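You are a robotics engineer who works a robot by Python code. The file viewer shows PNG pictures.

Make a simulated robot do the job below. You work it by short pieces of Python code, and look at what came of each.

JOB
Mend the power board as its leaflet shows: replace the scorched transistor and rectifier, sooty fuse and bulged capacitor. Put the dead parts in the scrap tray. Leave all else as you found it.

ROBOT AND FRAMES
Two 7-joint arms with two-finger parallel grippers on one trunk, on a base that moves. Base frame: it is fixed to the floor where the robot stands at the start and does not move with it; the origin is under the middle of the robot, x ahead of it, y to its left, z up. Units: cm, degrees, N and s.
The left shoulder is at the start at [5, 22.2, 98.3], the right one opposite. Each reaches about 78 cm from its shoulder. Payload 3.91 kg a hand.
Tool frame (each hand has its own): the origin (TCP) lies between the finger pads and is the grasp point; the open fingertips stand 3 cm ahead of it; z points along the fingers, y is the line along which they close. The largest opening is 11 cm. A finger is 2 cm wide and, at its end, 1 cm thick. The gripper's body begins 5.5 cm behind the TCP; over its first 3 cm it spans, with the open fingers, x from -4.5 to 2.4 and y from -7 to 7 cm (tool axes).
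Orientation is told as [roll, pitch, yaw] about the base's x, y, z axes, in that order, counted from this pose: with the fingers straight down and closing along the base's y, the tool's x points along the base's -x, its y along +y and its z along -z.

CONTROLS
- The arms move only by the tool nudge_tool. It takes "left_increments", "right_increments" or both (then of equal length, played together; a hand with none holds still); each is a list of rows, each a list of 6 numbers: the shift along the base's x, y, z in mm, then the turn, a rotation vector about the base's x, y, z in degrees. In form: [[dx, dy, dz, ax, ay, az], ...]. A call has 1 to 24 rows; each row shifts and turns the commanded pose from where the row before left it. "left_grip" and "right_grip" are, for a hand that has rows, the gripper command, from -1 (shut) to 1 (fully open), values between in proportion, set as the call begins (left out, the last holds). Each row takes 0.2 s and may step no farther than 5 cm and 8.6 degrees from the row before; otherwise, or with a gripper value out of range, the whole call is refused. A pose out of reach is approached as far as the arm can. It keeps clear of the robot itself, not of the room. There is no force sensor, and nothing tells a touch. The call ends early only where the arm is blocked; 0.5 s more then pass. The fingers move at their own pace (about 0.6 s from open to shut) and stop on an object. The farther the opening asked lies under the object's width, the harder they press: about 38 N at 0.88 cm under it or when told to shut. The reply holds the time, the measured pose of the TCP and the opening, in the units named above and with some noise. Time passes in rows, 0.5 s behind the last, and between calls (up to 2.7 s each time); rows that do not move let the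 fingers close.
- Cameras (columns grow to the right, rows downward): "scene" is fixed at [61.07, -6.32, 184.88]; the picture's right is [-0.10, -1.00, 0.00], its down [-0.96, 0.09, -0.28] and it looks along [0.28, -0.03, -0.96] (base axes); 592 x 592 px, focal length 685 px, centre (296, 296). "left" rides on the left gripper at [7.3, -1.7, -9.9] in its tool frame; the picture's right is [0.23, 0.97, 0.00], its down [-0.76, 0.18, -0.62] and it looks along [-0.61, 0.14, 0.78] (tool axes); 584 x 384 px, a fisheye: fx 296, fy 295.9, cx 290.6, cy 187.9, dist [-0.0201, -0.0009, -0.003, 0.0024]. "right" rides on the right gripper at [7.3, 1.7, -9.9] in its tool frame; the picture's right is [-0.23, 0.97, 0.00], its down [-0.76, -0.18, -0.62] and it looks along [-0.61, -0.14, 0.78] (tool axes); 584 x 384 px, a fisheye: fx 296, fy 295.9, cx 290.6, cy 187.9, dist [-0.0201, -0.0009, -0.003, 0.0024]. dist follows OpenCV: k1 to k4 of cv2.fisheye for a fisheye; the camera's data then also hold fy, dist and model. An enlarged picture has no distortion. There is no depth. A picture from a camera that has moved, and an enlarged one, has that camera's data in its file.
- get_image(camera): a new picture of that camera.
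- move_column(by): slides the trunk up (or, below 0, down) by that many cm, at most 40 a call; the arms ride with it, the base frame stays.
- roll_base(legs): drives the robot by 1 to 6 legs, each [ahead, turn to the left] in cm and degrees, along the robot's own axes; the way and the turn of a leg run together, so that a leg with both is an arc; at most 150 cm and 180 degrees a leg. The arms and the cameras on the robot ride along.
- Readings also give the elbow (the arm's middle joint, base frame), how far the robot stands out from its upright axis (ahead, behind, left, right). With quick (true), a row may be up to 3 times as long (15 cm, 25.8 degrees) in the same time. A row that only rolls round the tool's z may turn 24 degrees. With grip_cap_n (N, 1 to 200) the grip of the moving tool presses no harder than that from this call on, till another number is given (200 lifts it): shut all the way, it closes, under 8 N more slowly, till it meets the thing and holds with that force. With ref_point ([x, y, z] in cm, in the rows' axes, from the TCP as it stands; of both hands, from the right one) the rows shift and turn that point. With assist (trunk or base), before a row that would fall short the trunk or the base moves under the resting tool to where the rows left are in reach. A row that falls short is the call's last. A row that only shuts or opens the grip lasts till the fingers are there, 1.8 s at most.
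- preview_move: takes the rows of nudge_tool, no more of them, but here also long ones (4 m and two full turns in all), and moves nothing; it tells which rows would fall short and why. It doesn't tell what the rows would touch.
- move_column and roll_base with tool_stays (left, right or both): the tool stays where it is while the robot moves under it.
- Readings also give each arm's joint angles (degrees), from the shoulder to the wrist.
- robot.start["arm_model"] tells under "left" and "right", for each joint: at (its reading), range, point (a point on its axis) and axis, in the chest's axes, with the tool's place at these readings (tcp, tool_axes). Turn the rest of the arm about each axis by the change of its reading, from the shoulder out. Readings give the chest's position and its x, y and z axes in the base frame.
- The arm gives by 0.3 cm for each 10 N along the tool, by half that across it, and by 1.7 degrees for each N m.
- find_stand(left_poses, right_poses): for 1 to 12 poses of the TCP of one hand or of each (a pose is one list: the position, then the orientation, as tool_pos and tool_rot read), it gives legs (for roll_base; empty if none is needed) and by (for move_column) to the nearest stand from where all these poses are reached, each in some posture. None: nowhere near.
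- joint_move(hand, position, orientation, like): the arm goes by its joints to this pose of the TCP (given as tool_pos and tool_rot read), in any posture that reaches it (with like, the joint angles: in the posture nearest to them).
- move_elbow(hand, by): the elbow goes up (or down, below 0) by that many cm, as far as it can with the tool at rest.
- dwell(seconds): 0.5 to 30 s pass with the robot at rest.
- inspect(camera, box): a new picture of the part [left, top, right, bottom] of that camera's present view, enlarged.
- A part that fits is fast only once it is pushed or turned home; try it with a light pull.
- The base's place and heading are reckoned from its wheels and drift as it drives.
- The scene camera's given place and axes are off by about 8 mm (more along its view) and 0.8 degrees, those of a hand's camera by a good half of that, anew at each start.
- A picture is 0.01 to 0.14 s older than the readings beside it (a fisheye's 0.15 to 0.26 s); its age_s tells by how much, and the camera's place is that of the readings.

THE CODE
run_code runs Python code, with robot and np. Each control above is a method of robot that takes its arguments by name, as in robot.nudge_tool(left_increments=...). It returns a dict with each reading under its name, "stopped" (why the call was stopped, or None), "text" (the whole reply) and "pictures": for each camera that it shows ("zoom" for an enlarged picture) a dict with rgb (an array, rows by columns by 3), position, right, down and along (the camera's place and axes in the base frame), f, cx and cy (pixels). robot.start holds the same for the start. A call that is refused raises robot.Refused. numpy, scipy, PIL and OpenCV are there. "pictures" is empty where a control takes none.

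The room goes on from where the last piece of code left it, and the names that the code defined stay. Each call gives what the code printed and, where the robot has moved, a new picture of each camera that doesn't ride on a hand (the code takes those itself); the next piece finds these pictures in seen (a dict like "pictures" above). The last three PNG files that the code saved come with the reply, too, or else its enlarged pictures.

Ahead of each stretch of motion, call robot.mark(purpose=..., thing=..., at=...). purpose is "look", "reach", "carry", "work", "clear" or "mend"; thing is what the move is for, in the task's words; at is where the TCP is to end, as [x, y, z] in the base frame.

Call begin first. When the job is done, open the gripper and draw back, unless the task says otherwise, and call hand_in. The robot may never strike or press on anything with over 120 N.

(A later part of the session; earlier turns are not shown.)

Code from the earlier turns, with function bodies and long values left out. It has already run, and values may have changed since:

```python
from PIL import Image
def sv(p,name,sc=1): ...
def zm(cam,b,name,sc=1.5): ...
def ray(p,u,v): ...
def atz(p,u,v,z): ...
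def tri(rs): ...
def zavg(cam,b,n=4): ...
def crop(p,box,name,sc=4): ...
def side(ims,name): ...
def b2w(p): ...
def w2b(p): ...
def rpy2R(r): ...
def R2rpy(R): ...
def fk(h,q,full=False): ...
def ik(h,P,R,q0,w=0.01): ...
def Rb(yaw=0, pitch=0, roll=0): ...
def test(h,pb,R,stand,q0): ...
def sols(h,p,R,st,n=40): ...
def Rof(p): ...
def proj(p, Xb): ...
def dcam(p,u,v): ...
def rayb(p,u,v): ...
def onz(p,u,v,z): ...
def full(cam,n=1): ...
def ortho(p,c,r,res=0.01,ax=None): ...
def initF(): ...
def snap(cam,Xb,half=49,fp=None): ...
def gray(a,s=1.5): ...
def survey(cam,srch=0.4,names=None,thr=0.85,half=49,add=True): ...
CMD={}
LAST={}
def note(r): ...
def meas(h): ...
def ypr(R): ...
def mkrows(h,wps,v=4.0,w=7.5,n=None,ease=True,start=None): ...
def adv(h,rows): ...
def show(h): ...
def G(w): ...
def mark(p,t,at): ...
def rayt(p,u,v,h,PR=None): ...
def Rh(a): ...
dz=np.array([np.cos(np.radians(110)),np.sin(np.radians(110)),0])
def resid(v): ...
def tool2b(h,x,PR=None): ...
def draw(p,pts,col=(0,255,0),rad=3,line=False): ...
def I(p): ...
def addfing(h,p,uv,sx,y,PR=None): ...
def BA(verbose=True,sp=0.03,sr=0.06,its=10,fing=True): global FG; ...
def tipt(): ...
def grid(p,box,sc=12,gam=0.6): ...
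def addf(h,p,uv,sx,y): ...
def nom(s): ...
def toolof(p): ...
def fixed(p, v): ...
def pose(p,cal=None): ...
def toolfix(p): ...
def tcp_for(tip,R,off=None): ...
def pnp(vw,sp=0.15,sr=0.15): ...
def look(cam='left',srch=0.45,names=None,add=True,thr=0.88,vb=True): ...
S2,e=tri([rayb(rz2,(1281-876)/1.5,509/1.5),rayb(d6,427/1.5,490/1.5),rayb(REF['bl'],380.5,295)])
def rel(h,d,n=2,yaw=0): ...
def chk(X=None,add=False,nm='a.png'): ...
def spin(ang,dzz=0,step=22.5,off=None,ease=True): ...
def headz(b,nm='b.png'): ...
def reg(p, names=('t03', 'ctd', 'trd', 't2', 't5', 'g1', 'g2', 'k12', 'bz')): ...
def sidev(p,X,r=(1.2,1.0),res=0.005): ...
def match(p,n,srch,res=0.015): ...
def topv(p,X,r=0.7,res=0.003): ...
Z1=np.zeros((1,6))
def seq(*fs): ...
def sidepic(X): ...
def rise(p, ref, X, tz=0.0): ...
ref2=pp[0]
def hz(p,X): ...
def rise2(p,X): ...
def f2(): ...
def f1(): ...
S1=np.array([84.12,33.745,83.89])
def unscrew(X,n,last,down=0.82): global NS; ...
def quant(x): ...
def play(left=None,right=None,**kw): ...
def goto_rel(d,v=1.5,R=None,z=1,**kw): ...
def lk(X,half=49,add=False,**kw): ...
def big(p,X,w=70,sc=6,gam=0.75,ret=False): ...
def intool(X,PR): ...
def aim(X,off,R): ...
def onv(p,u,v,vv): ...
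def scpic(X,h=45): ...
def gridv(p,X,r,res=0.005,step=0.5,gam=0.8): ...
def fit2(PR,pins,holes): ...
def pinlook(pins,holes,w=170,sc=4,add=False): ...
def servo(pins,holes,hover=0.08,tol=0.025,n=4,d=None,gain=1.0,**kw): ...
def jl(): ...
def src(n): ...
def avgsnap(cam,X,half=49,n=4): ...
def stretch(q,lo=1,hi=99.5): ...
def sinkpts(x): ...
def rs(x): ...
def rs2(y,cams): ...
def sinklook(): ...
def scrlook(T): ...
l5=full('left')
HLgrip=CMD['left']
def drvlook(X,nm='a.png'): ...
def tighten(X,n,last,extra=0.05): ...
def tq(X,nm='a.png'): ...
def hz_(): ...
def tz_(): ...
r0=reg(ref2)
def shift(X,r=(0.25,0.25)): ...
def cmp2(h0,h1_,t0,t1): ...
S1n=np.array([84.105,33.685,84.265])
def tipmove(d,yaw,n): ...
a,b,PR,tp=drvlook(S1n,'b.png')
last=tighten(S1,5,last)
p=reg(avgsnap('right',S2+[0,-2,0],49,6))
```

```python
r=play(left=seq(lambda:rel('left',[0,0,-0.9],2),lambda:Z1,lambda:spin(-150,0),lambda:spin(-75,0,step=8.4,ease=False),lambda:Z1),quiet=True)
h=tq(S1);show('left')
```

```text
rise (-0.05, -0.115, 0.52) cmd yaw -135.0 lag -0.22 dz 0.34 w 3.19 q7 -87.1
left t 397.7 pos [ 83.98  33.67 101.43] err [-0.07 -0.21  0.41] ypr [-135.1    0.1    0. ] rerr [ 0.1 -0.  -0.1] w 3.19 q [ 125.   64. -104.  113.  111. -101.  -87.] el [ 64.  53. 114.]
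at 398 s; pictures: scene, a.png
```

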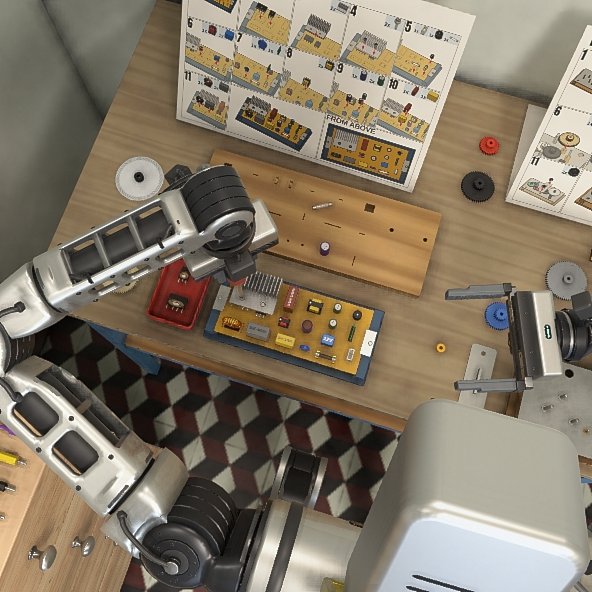

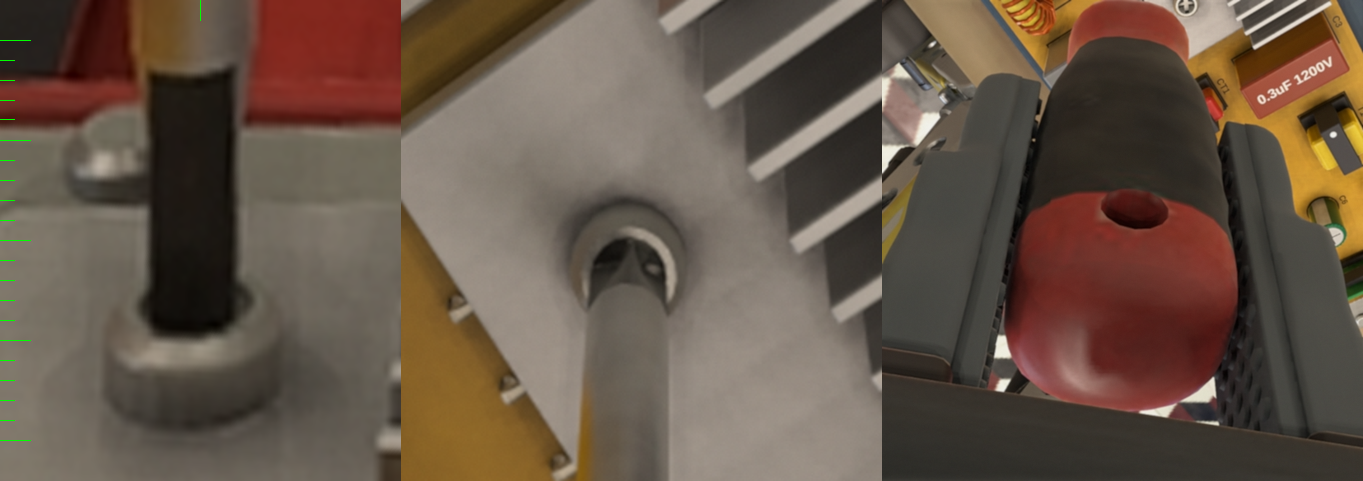

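```python
r=play(left=seq(lambda:spin(-30,0,step=7.6,ease=False),lambda:Z1,lambda:rel('left',[0,0,1.0],1),lambda:rel('left',[0,0,2.0],1),lambda:Z1),quiet=True)
p=reg(avgsnap('right',S2+[0,-2,0],49,6));print('S1',rise2(p,S1),'S2',rise2(p,S2))
for nm,X in dict(S1head=[84.3,33.68,83.65],nearfin=[85.55,28.5,85.7],farfin=[85.5,35.4,85.7],clamp=[81.5,35.9,82.8]).items(): print(nm,shift(np.array(X),(0.3,0.3)))
side([sidev(p,S1+[0,0,-.1],(0.7,0.7),0.003),sidev(r0,S1+[0,0,-.1],(0.7,0.7),0.003),sidev(p,S2+[0,0,-.1],(0.7,0.7),0.003)],'a.png')
FR=reg(avgsnap('right',np.array([80.5,20.5,83.3]),49,4));print(FR['nobs']);I(FR).resize((1168,1168),Image.LANCZOS).save('b.png')
FS=reg(avgsnap('scene',np.array([81.5,21.5,83.3]),49,4));print(FS['nobs']);gridv(FS,np.array([81,21,83.3]),(4,5),0.009).save('c.png')
```

```text
S1 (-0.015, -0.055, 0.64) S2 (-0.01, -0.005, 0.7)
S1head (np.float64(-0.036), np.float64(-0.068), 0.87)
nearfin (np.float64(-0.044), np.float64(0.024), 0.99)
farfin (np.float64(-0.04), np.float64(-0.044), 0.98)
clamp (np.float64(-0.008), np.float64(-0.008), 0.98)
4
6
at 400 s; pictures: scene, a.png, b.png, c.png
```

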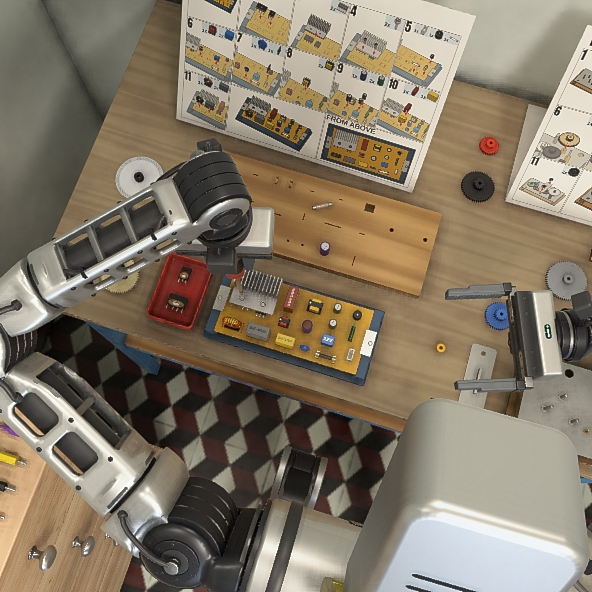

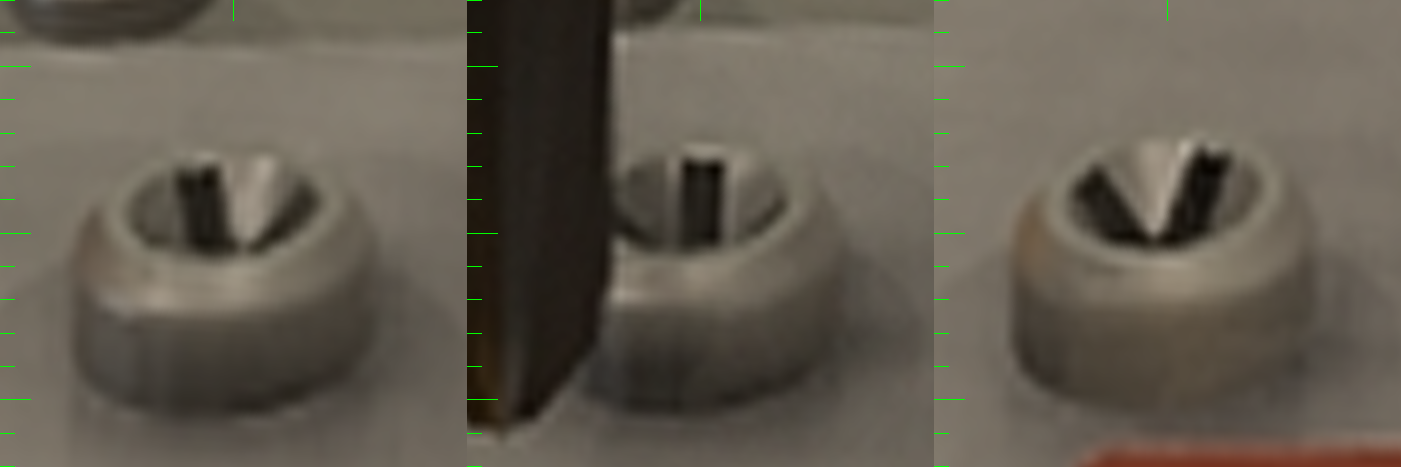

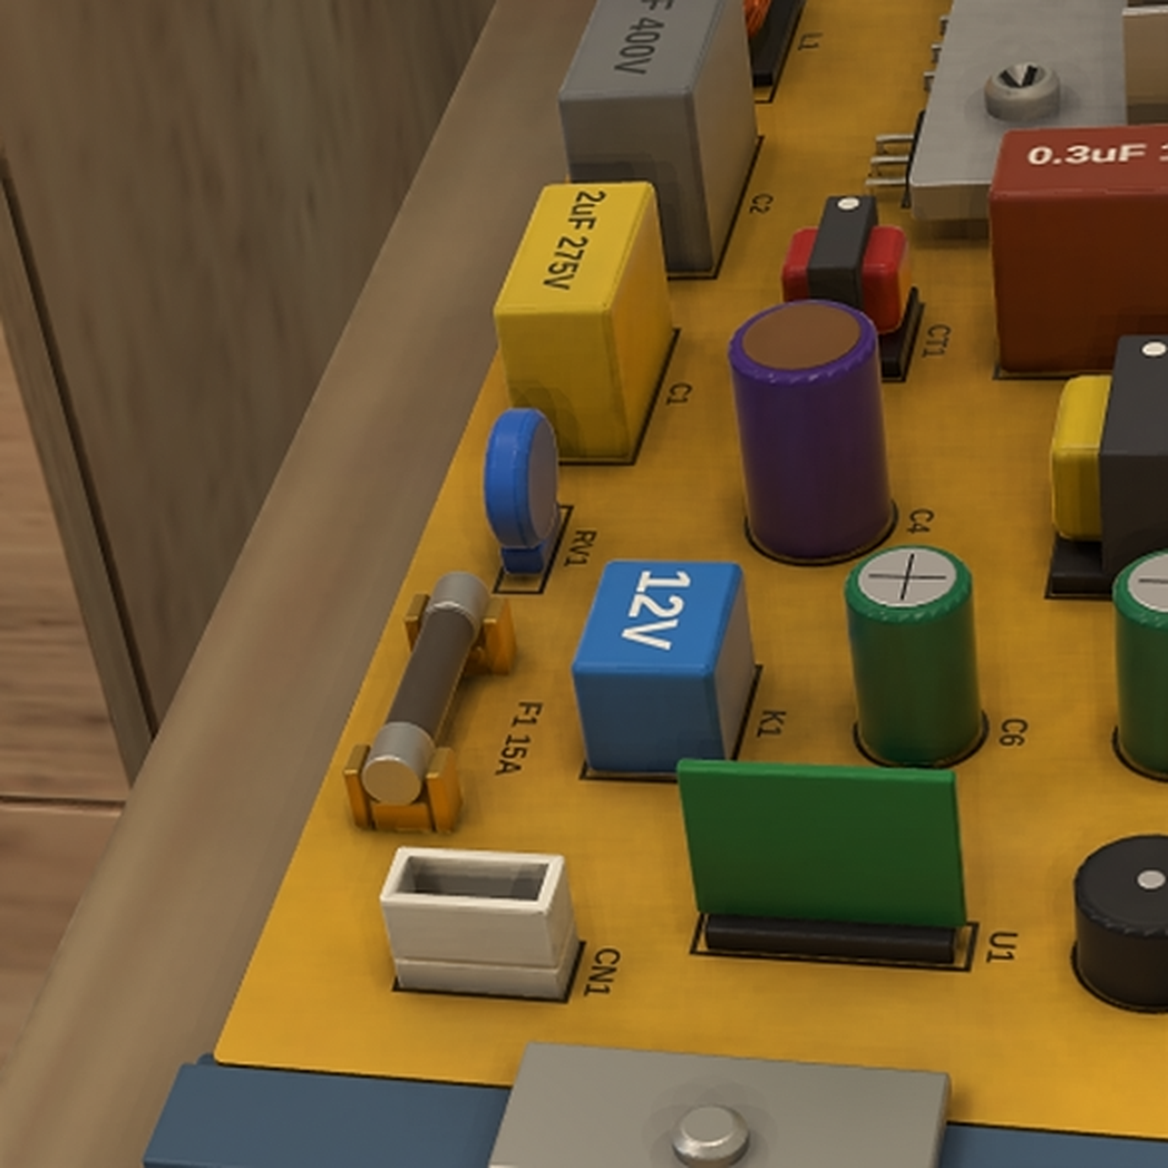

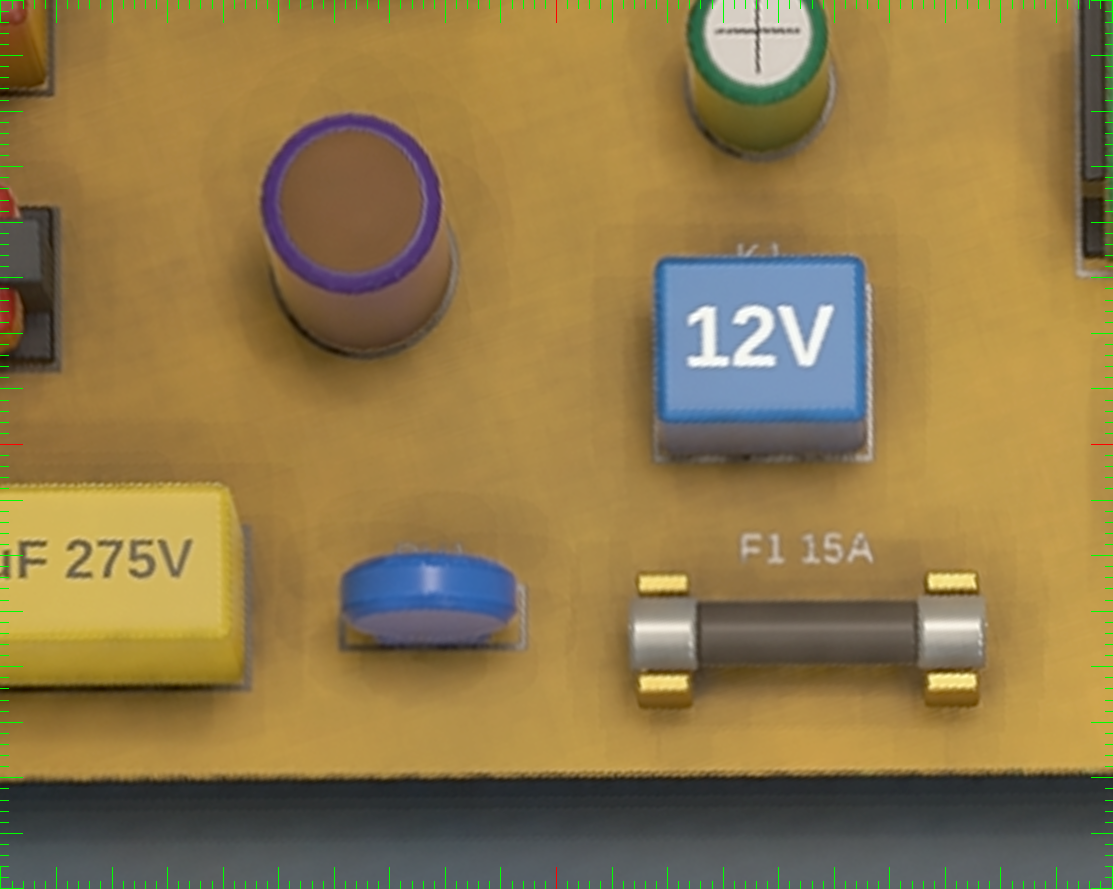

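```python
def gpx(X,r,res,x,y):  # ortho pixel -> bench point on that plane
    ru,rv=(r,r) if np.isscalar(r) else r
    return np.array(X)+[-(y-round(ru/res))*res,-(x-round(rv/res))*res,0]
def rs_(x,y):
    P=gpx([81,21,83.3],(4,5),0.009,x,y);return rayb(FS,*proj(FS,P)[0])
def rr_(x,y): return rayb(FR,x/2,y/2)
for nm,(s_,r_) in dict(endcap=((986,633),(392,778)),clipNL=((952,683),(356,757)),clipNR=((952,581),(440,761)),clipFL=((664,686),(414,606)),clipFR=((663,583),(497,611)),
   relayNF=((862,420),(576,660)),relayFF=((657,420),(608,563)),captop=((351,202),(802,335)),disc=((430,580),(522,412))).items():
    X,e=tri([rs_(*s_),rr_(*r_)]);print(nm,X.round(2),np.round(e[0],3))
q=big(FR,np.array([79.3,18.4,83.2]),90,6);I(q).save('a.png')
```

```text
endcap [79.31 17.14 83.34] 0.022
clipNL [78.85 17.44 83.36] 0.01
clipNR [79.77 17.44 83.35] 0.011
clipFL [78.81 20.03 83.36] 0.004
clipFR [79.75 20.04 83.31] 0.006
relayNF [81.09 18.27 84.08] 0.05
relayFF [81.07 20.08 83.98] 0.003
captop [82.77 22.76 85.09] 0.013
disc [79.63 22.13 84.46] 0.092
at 400 s; pictures: a.png
```

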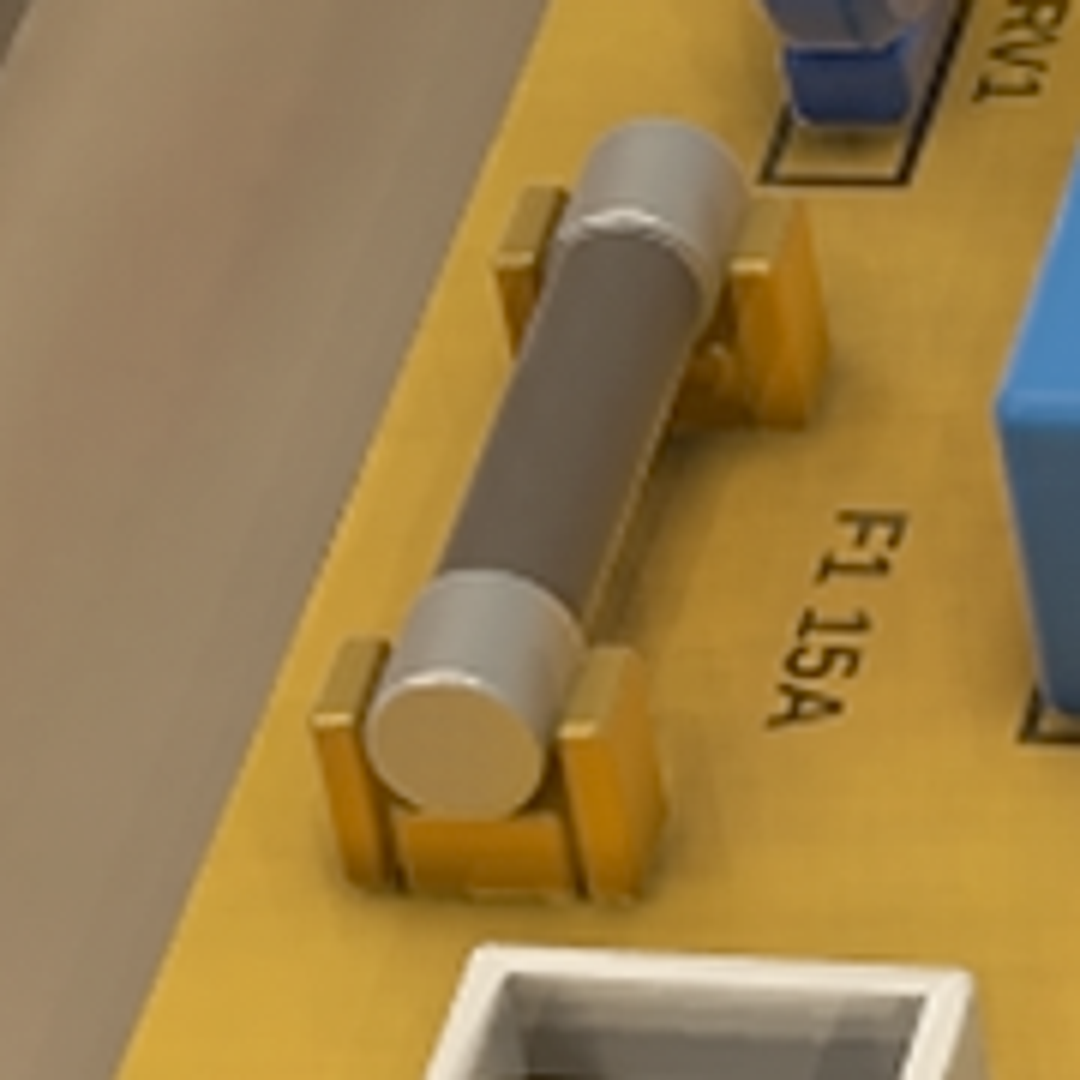

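```python
mark('carry','screwdriver',HLgrip[0])
show('left')
rows=mkrows('left',[([83.6,28,105.2],Rb(-140)),([82.0,14,105.0],Rb(-85)),(HLgrip[0]+6*dz+[0,0,0.4],HLgrip[1]),(HLgrip[0]+2.5*dz,HLgrip[1]),(HLgrip[0],HLgrip[1])],v=3.4,w=8.3)
pv=robot.preview_move(left_increments=rows.tolist());print(len(rows),pv['text'][:300])
n=len(rows)
r=play(left=rows[:n-4],quiet=True)
r=play(left=np.r_[rows[n-4:],Z1,Z1],right=np.zeros((1,6)),rg=G(4.6),quiet=True);show('left')
l6=full('left');side([I(l5),I(l6)],'a.png');sv(full('right'),'b.png',2)
```

```text
left t 399.6 pos [ 83.9   33.75 104.32] err [-0.17 -0.18  0.3 ] ypr [-165.2    0.1    0.3] rerr [-0.3 -0.1 -0.2] w 3.19 q [ 126.   63. -100.  110.  113. -105. -118.] el [ 64.  53. 115.]
15 every row is in reach
left t 403.8 pos [ 84.19   2.46 104.04] err [ 0.06 -0.21  0.09] ypr [-70.1  -0.3   0.1] rerr [-0.  -0.  -0.1] w 3.19 q [ 132.    8. -107.   91.  132.  -81.    3.] el [ 74.  30. 126.]
at 404 s; pictures: scene, a.png, b.png
```

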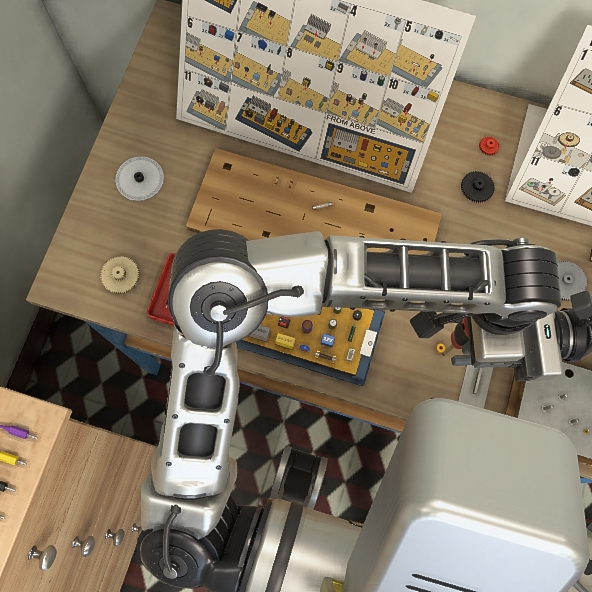

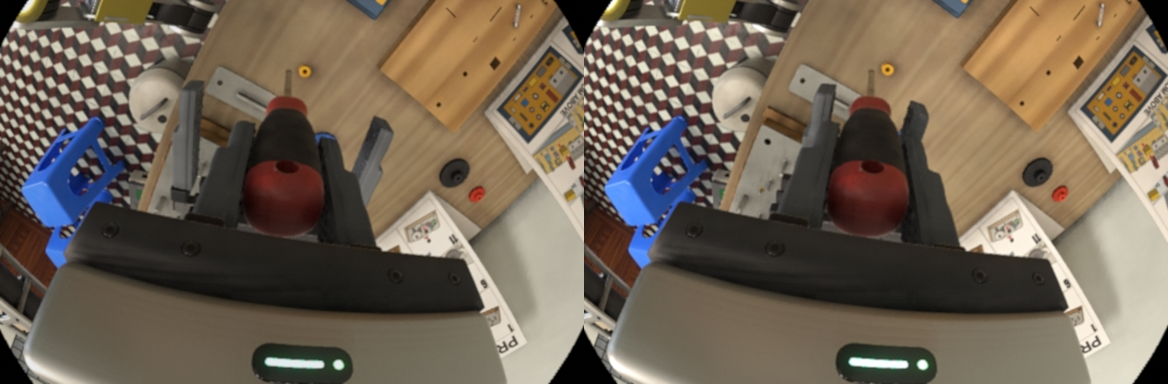

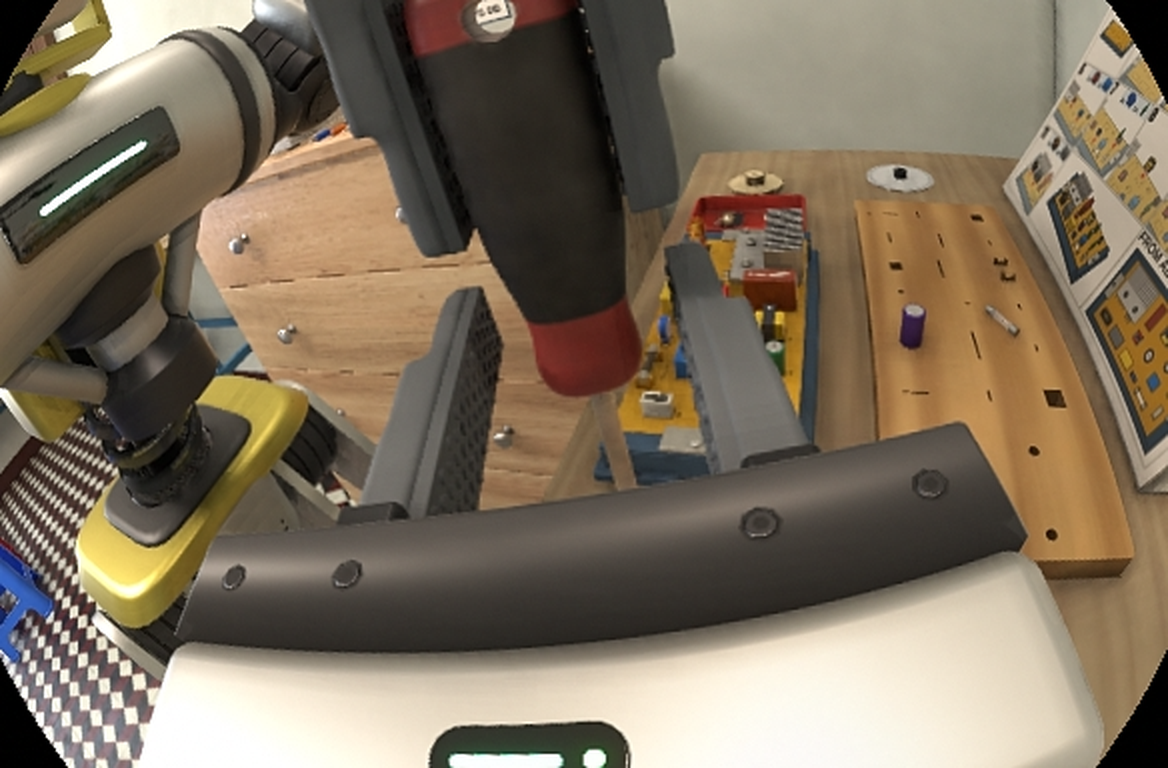

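```python
import warnings;warnings.filterwarnings('ignore')
r=play(right=np.r_[Z1,Z1,Z1],rg=-1,quiet=True);print(LAST['right_gripper_width'])
assert 2.3<LAST['right_gripper_width']<2.9
mark('clear','screwdriver',HLgrip[0]+6*dz)
P0=CMD['left'][0]
r=play(left=np.r_[Z1,Z1,mkrows('left',[(P0+6*dz,None)],v=2.4)[:-1]],lg=G(5.5),quiet=True)
DF=np.array([79.30,18.735,83.35])
OFF=np.array([-0.1,-0.15,0.2])
tg=DF+[0.06,0,4.3]-OFF;R=Rb(-89.58)
mark('reach','sooty fuse',DF+[0.06,0,2.8])
rows=mkrows('left',[([80.8,13.5,101.5],Rb(-78)),([79.6,18.3,93],R),(tg+[0,0,1.5],R),(tg,R)],v=3.5)
pv=robot.preview_move(left_increments=rows.tolist());print(len(rows),pv['text'][:300])
r=play(left=rows[:2],quiet=True)
r=play(left=np.r_[rows[2:],Z1,Z1],lg=G(1.0))
vw,a,PR=lk(DF,49)
sv(vw['p'],'c.png',2);I(a).save('a.png');gridv(a,DF,(2.2,2.6),0.005).save('b.png')
```

```text
2.59
8 every row is in reach
left t 408.9 pos [79.24 18.78 87.63] err [-0.23 -0.1   0.18] ypr [-89.9   0.    0. ] rerr [-0.   0.  -0.3] w 0.98 q [ 121.   39. -123.  129.  102.  -66.   -9.] el [ 73.  45. 118.]
left n 13 maxres ('rh', 0.004) N [ 0.01  0.11  0.01  0.03 -0.09 -0.03] tool [79.345 18.748 87.534] [-89.77  -0.01  -0.03] vs cmd [-0.12  -0.136  0.084]
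at 409 s; pictures: scene, c.png, a.png, b.png
```

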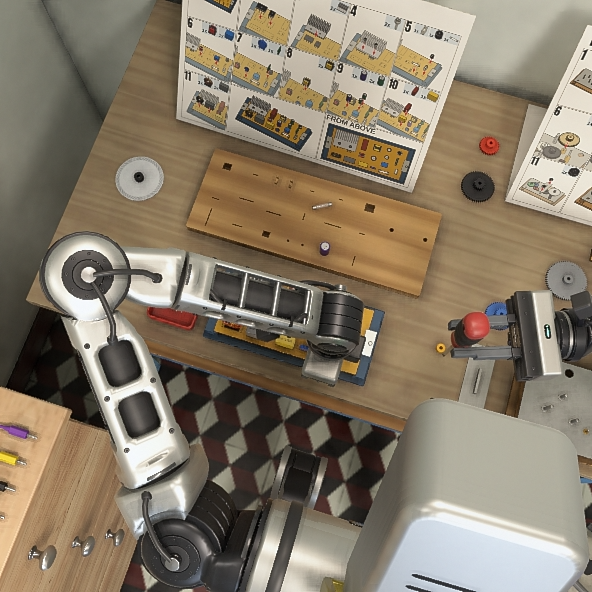

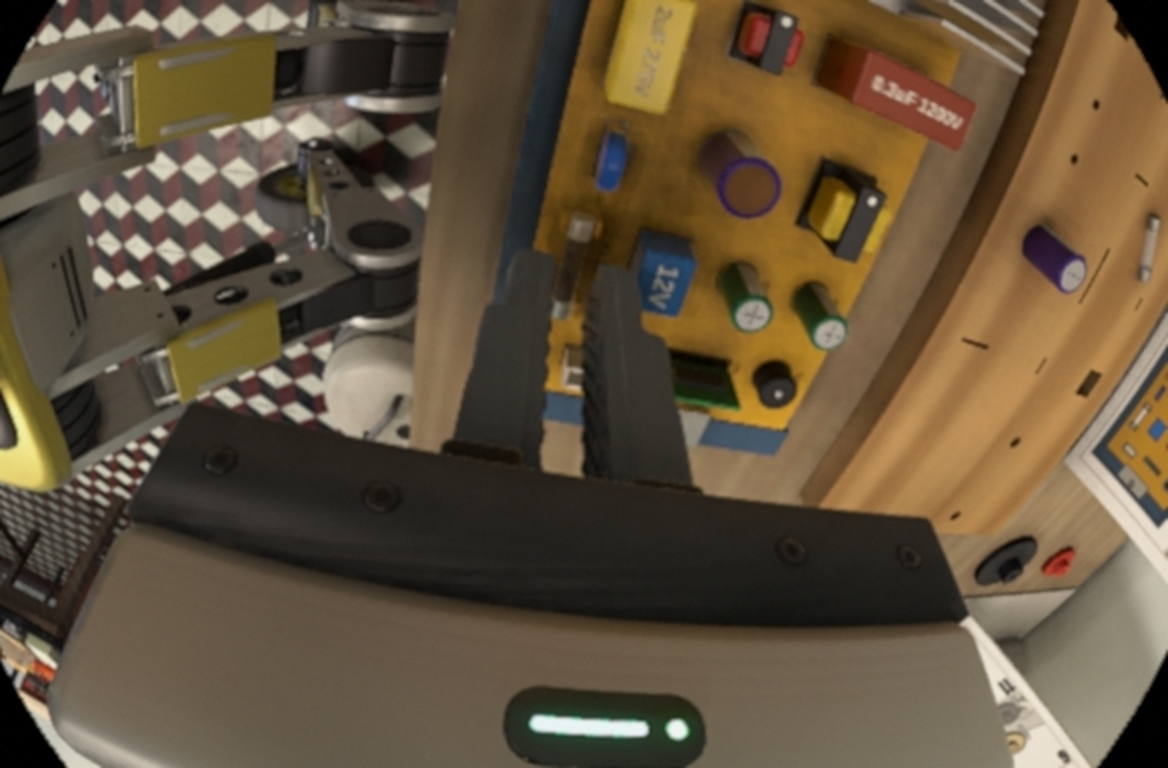

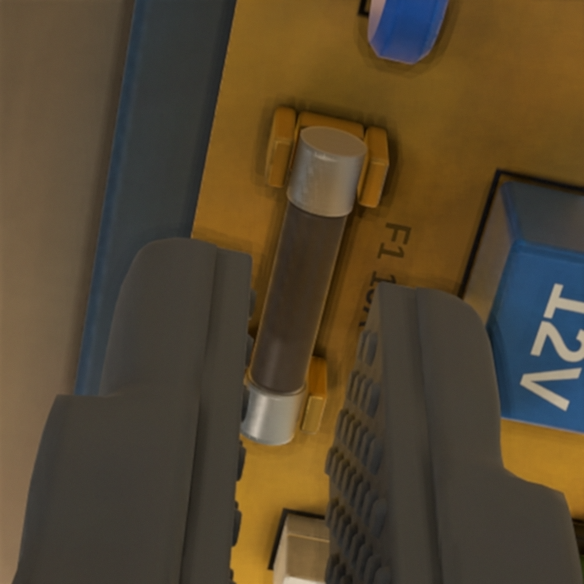

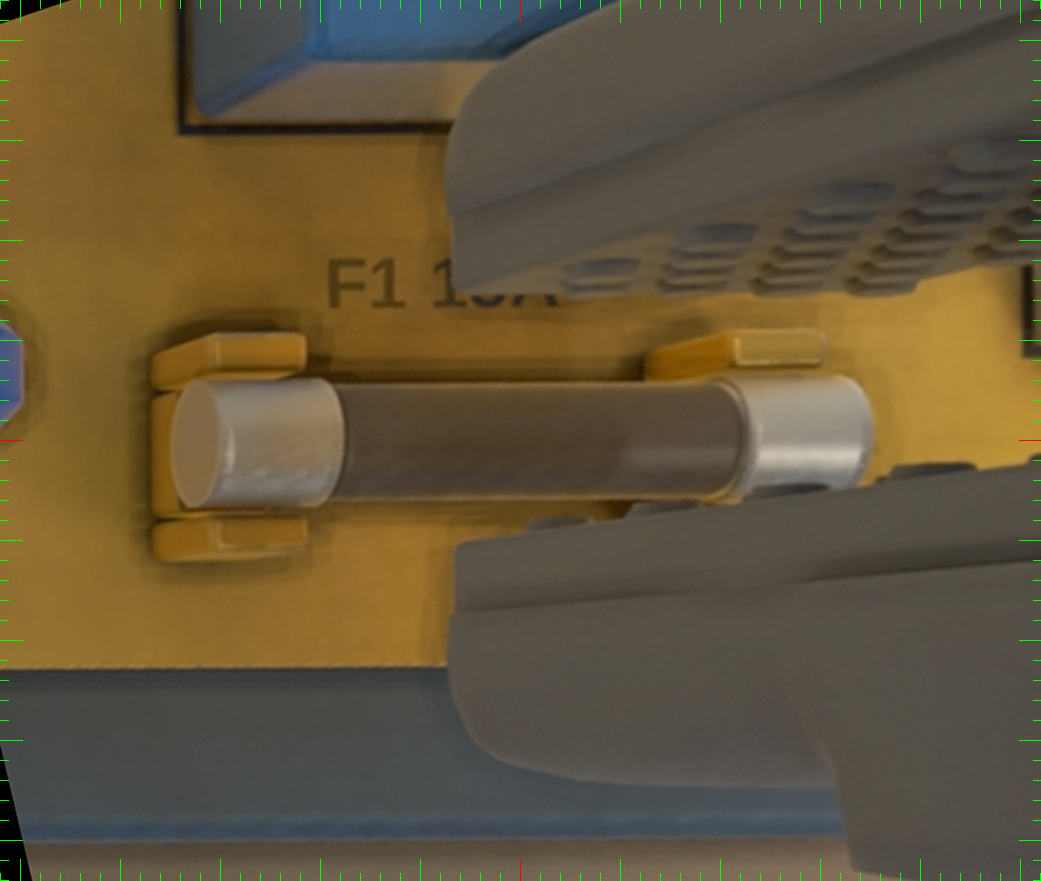

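```python
want=np.array([79.355,18.735,86.15])
d=want+[0,0,0.33]-PR[0]
r=play(left=np.r_[rel('left',d*[1,1,.6],1,yaw=0.15),rel('left',d*[0,0,.4],1),Z1,Z1],quiet=True)
vw,a,PR=lk(DF,49);d=want-PR[0];print(d)
if abs(d[1])<0.06 and abs(d[0])<0.1:
    r=play(left=np.r_[rel('left',[0,0,d[2]],1),Z1,Z1],quiet=True)
    vw,a,PR=lk(DF,49);d=want-PR[0];print(d)
gridv(a,DF,(2.2,2.6),0.005).save('b.png')
```

```text
left n 11 maxres ('g1', 0.004) N [ 0.06 -0.01 -0.01 -0.05 -0.01 -0.05] tool [79.33  18.706 86.495] [-89.72   0.01  -0.  ] vs cmd [-0.143 -0.16   0.095]
[ 0.025  0.029 -0.345]
left n 11 maxres ('rh', 0.004) N [ 0.12  0.08  0.03 -0.04  0.03 -0.02] tool [79.315 18.703 86.354] [-89.74   0.09   0.04] vs cmd [-0.158 -0.162  0.294]
[ 0.04   0.032 -0.204]
at 411 s; pictures: scene, b.png
```

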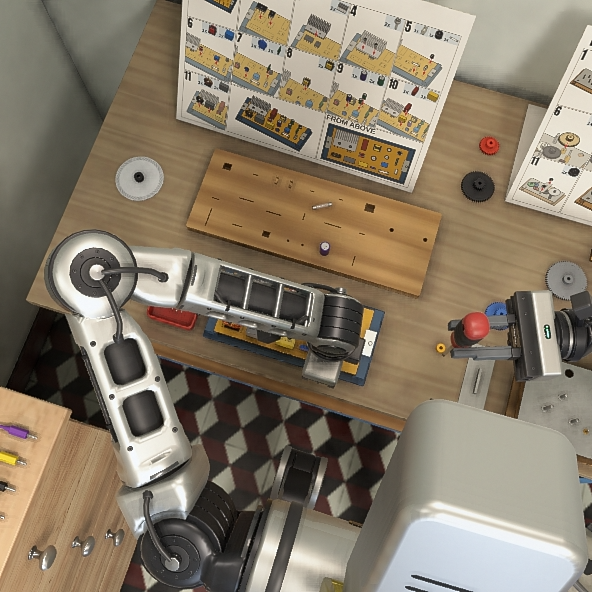

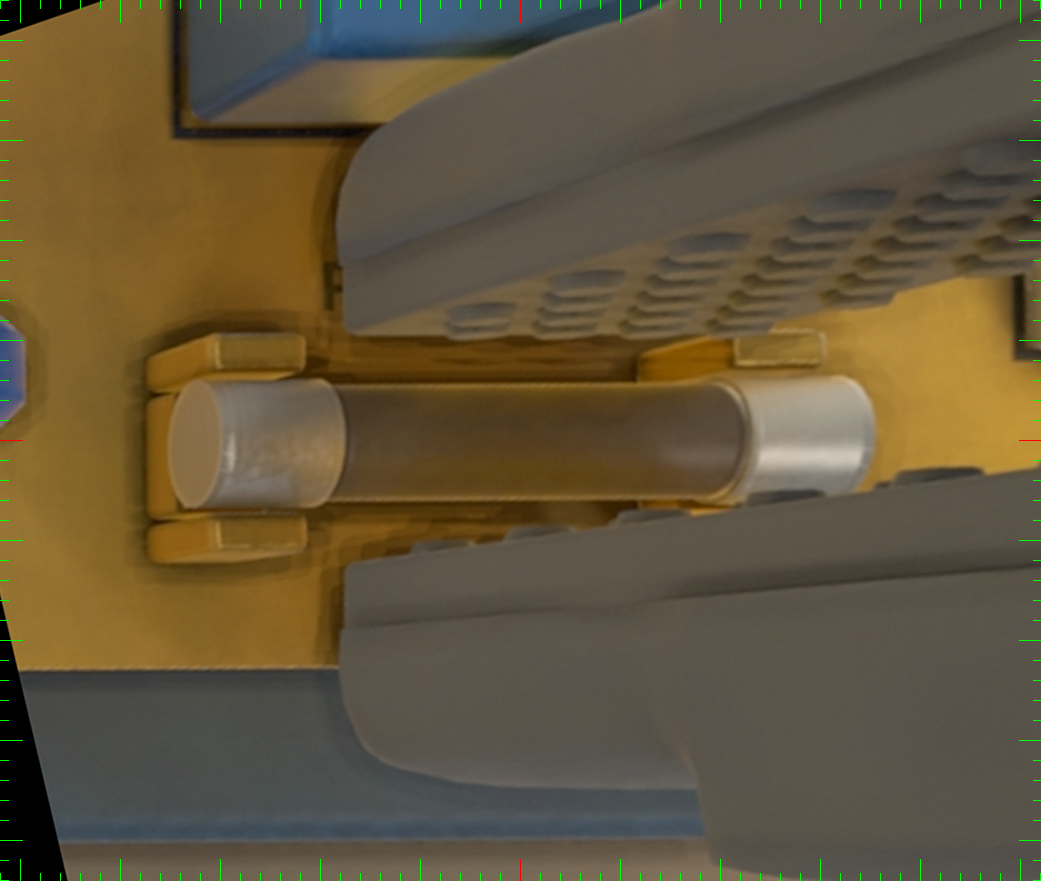

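```python
r=play(left=np.r_[rel('left',[0.04,0.09,0.0],1),Z1,Z1],quiet=True)
vw,a,PR=lk(DF,49);d=want-PR[0];print(d)
gridv(a,DF,(2.2,2.6),0.005).save('b.png')
```

```text
left n 11 maxres ('g2', 0.005) N [-0.02  0.03 -0.06  0.06 -0.08  0.09] tool [79.352 18.712 86.353] [-89.84  -0.08  -0.12] vs cmd [-0.158 -0.245  0.293]
[ 0.003  0.023 -0.203]
at 411 s; pictures: scene, b.png
```

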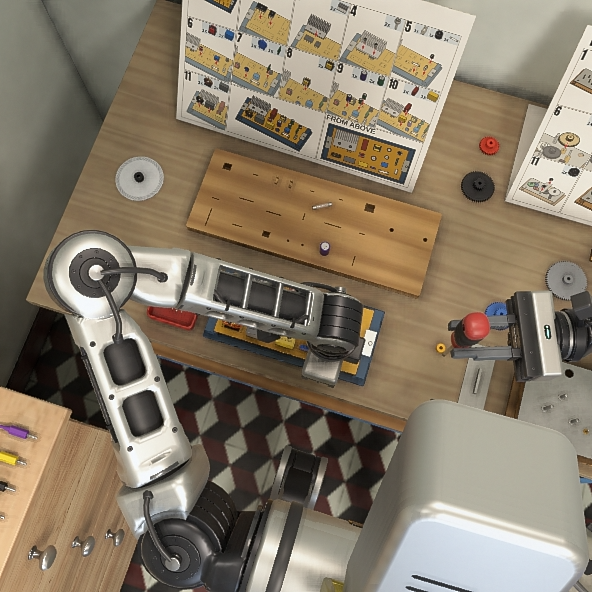

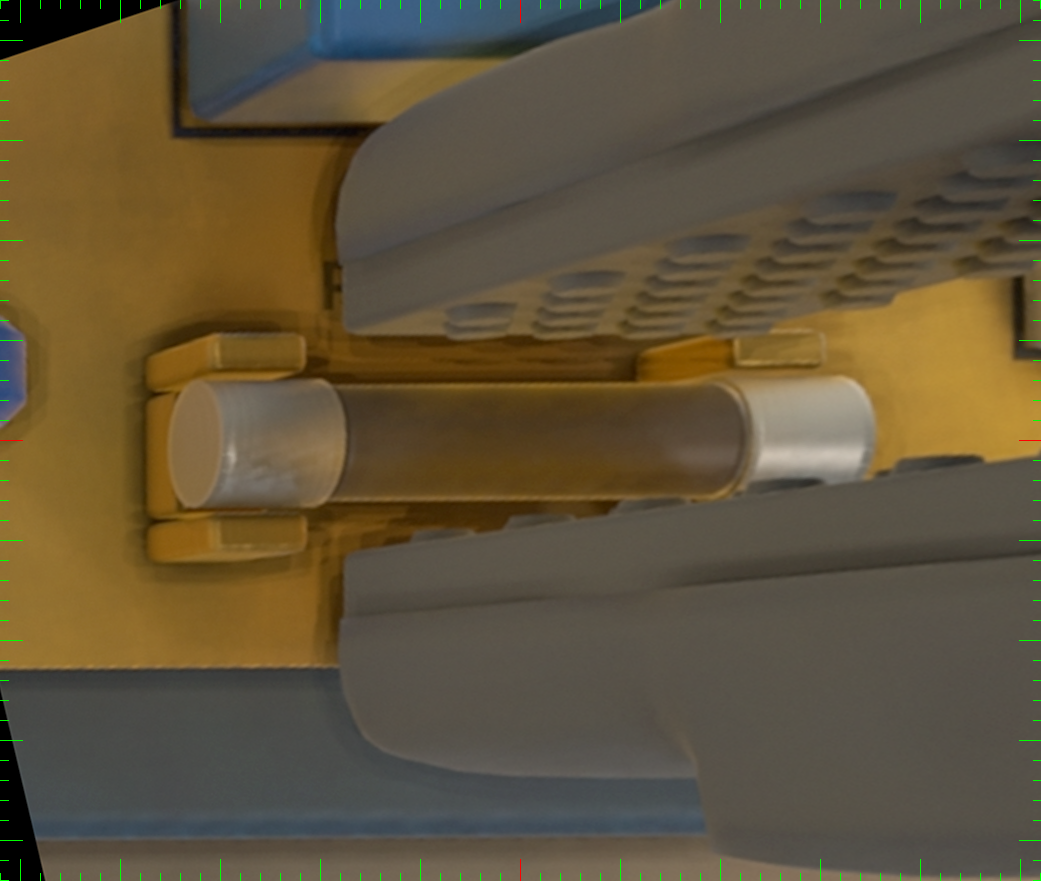

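```python
r=play(left=np.r_[rel('left',[0,0,0.28],1),Z1,Z1],quiet=True)
vw,a,PR=lk(DF,49);d=want-PR[0];print(d)
gridv(a,np.r_[DF[:2],PR[0][2]-3],(2.2,2.6),0.005).save('b.png')
```

```text
left n 11 maxres ('rh', 0.004) N [ 0.05  0.01  0.19  0.01 -0.03  0.01] tool [79.451 18.746 86.441] [-89.76  -0.04  -0.05] vs cmd [-0.059 -0.212  0.101]
[-0.096 -0.011 -0.291]
at 412 s; pictures: scene, b.png
```

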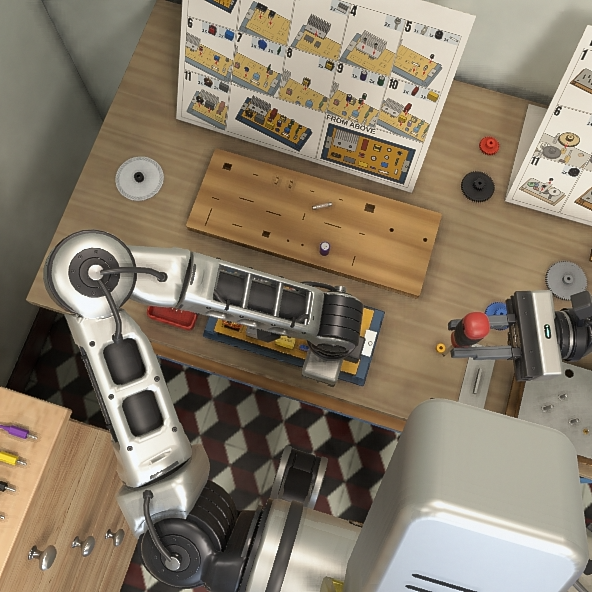

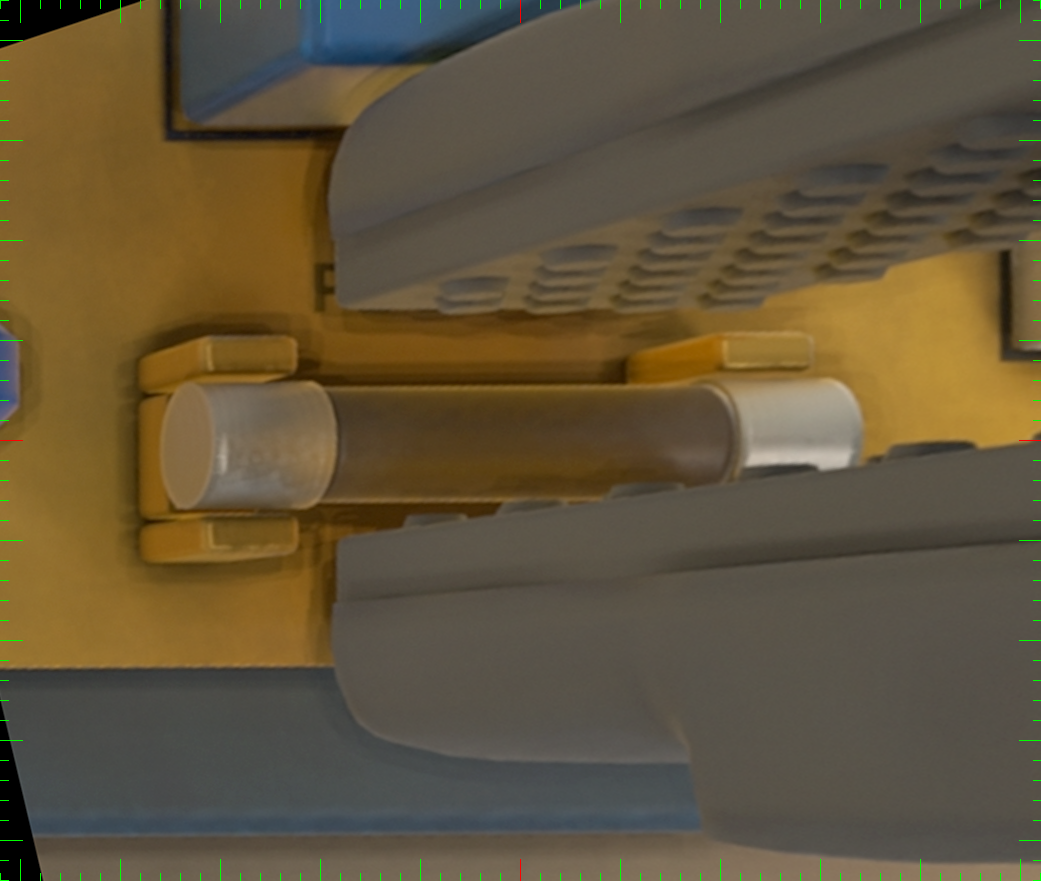

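```python
r=play(left=np.r_[rel('left',[-0.04,0.0,-0.28],1),Z1,Z1],quiet=True)
vw,a,PR=lk(DF,49);d=want-PR[0];print(d)
gridv(a,np.r_[DF[:2],83.35],(2.2,2.6),0.005).save('b.png')
```

```text
left n 11 maxres ('g1', 0.003) N [ 0.08  0.04  0.04 -0.02 -0.08  0.01] tool [79.453 18.74  86.253] [-89.73  -0.01   0.01] vs cmd [-0.012 -0.22   0.193]
[-0.098 -0.005 -0.103]
at 413 s; pictures: scene, b.png
```

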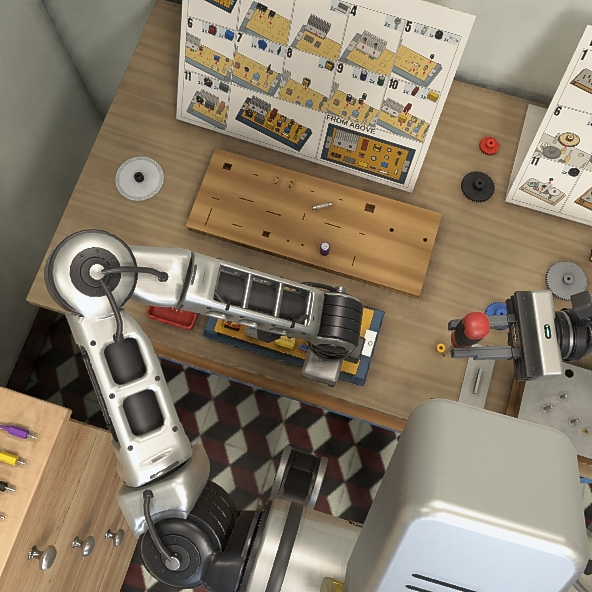

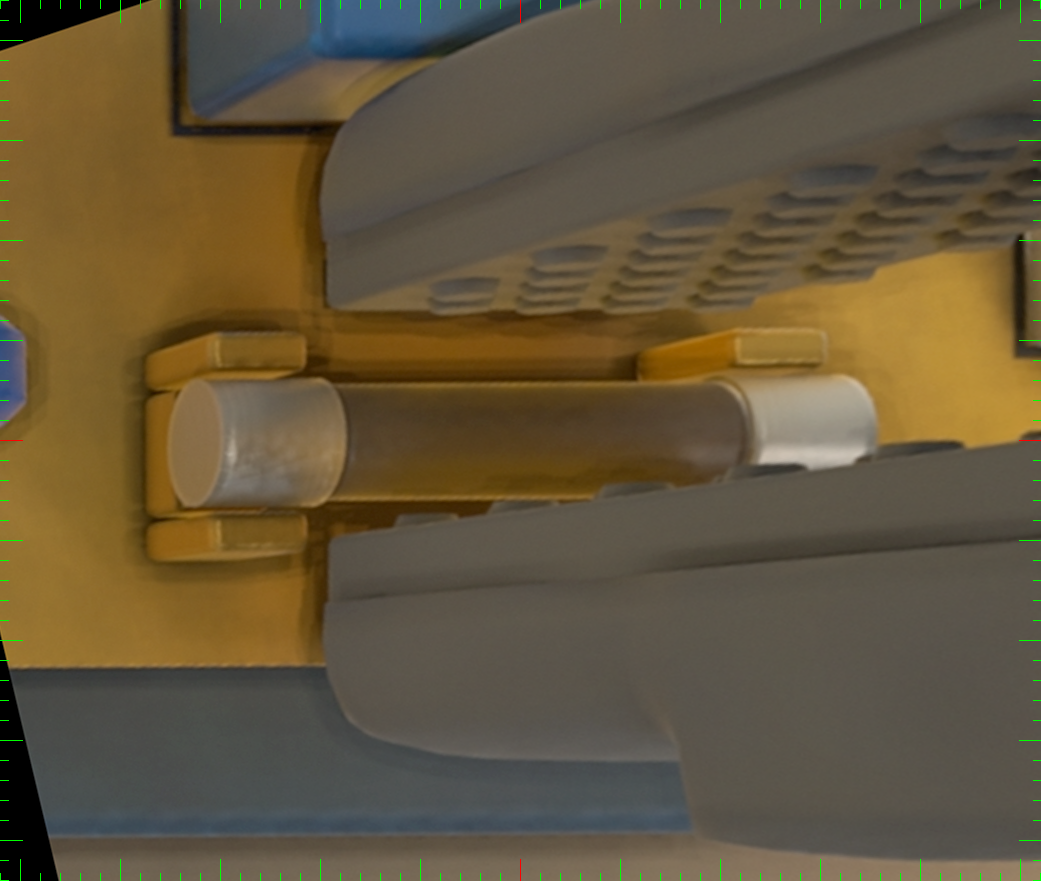

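```python
r=play(left=np.r_[rel('left',[-0.08,0.02,-0.08],1),Z1,Z1],quiet=True)
vw,a,PR=lk(DF,49);d=want-PR[0];print(d)
if abs(d[0])<0.08 and PR[0][2]<86.27:
    r=play(left=np.r_[Z1,Z1],lg=G(0.1),grip_cap_n=22)
    vw,a,PR=lk(DF,49)
gridv(a,np.r_[DF[:2],83.35],(2.2,2.6),0.005).save('b.png')
```

```text
left n 11 maxres ('g2', 0.005) N [ 0.13  0.06  0.07  0.02 -0.11  0.05] tool [79.315 18.81  86.255] [-89.74  -0.02   0.  ] vs cmd [-0.066 -0.169  0.275]
[ 0.04  -0.075 -0.105]
left t 414.5 pos [79.15 18.81 86.42] err [-0.23 -0.17  0.44] ypr [-89.7   0.    0.1] rerr [-0.  -0.1 -0.3] w 0.53 q [ 120.   38. -124.  129.  100.  -64.   -8.] el [ 74.  44. 118.]
left n 11 maxres ('g2', 0.005) N [ 0.14  0.06  0.07  0.03 -0.1   0.05] tool [79.357 18.809 86.26 ] [-89.71  -0.02   0.08] vs cmd [-0.024 -0.17   0.28 ]
at 415 s; pictures: scene, b.png
```

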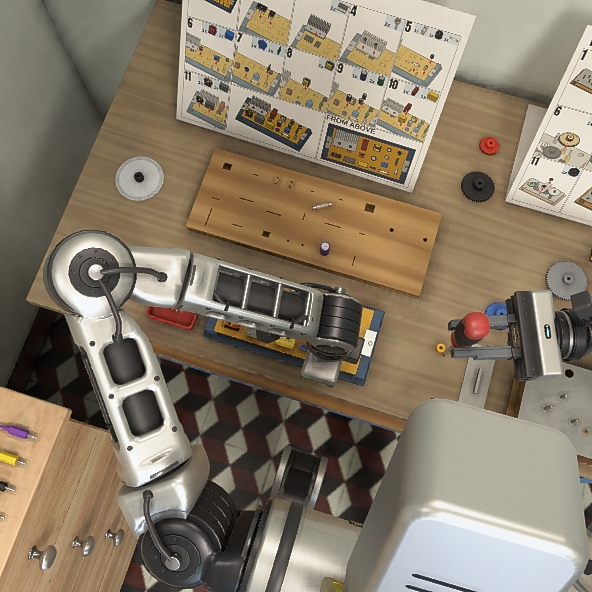

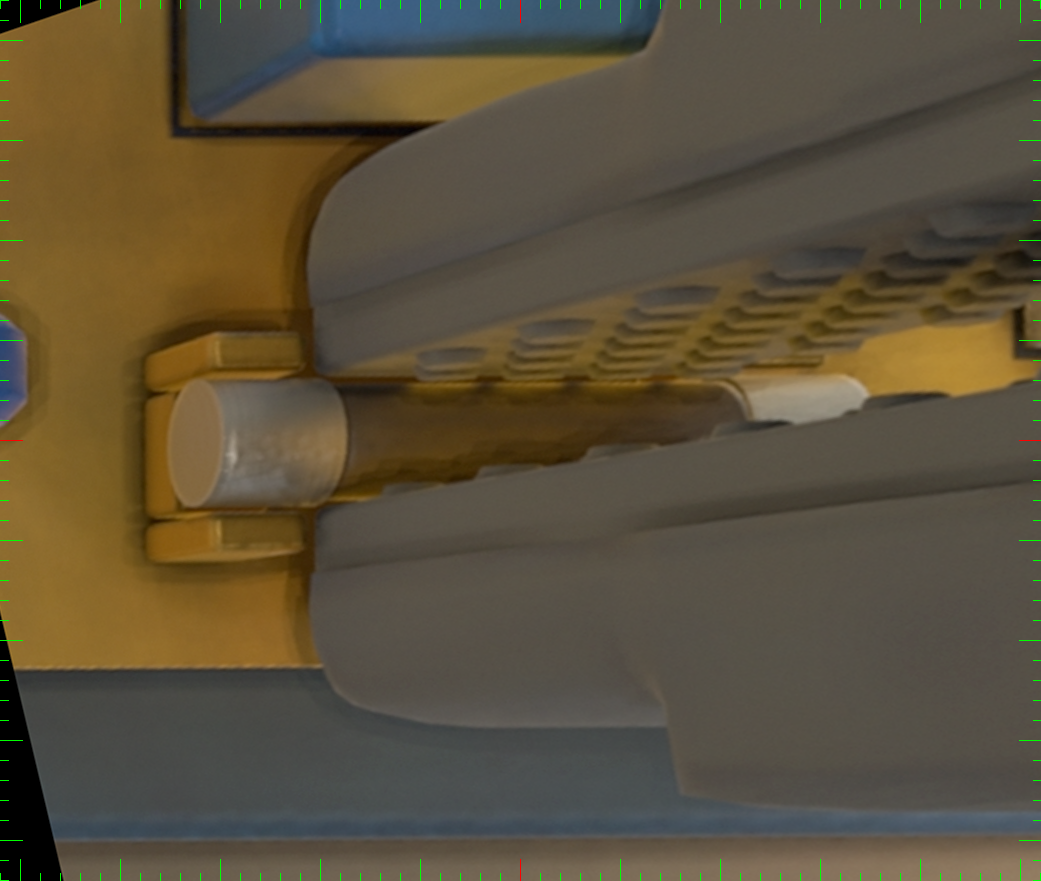

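```python
FPR=PR
mark('carry','sooty fuse',[83.3,43.5,83.8])
r=play(left=np.r_[rel('left',[0,0,0.5],1),rel('left',[0,0,0.7],1),rel('left',[0,0,1.0],1),Z1,Z1])
vw,a,PR=lk(DF+[0,0,.7],55)
I(a).save('a.png');gridv(a,np.r_[DF[:2],83.35],(2.2,2.6),0.005).save('b.png')
```

```text
left t 415.7 pos [79.28 18.9  88.41] err [-0.1  -0.08  0.23] ypr [-89.7   0.    0.1] rerr [-0.  -0.1 -0.3] w 0.53 q [ 122.   39. -122.  129.  103.  -67.  -10.] el [ 73.  45. 118.]
left n 13 maxres ('k12', 0.005) N [-0.07 -0.01  0.06 -0.1   0.03 -0.06] tool [79.346 18.812 88.309] [-89.74   0.02   0.07] vs cmd [-0.036 -0.167  0.129]
at 416 s; pictures: scene, a.png, b.png
```

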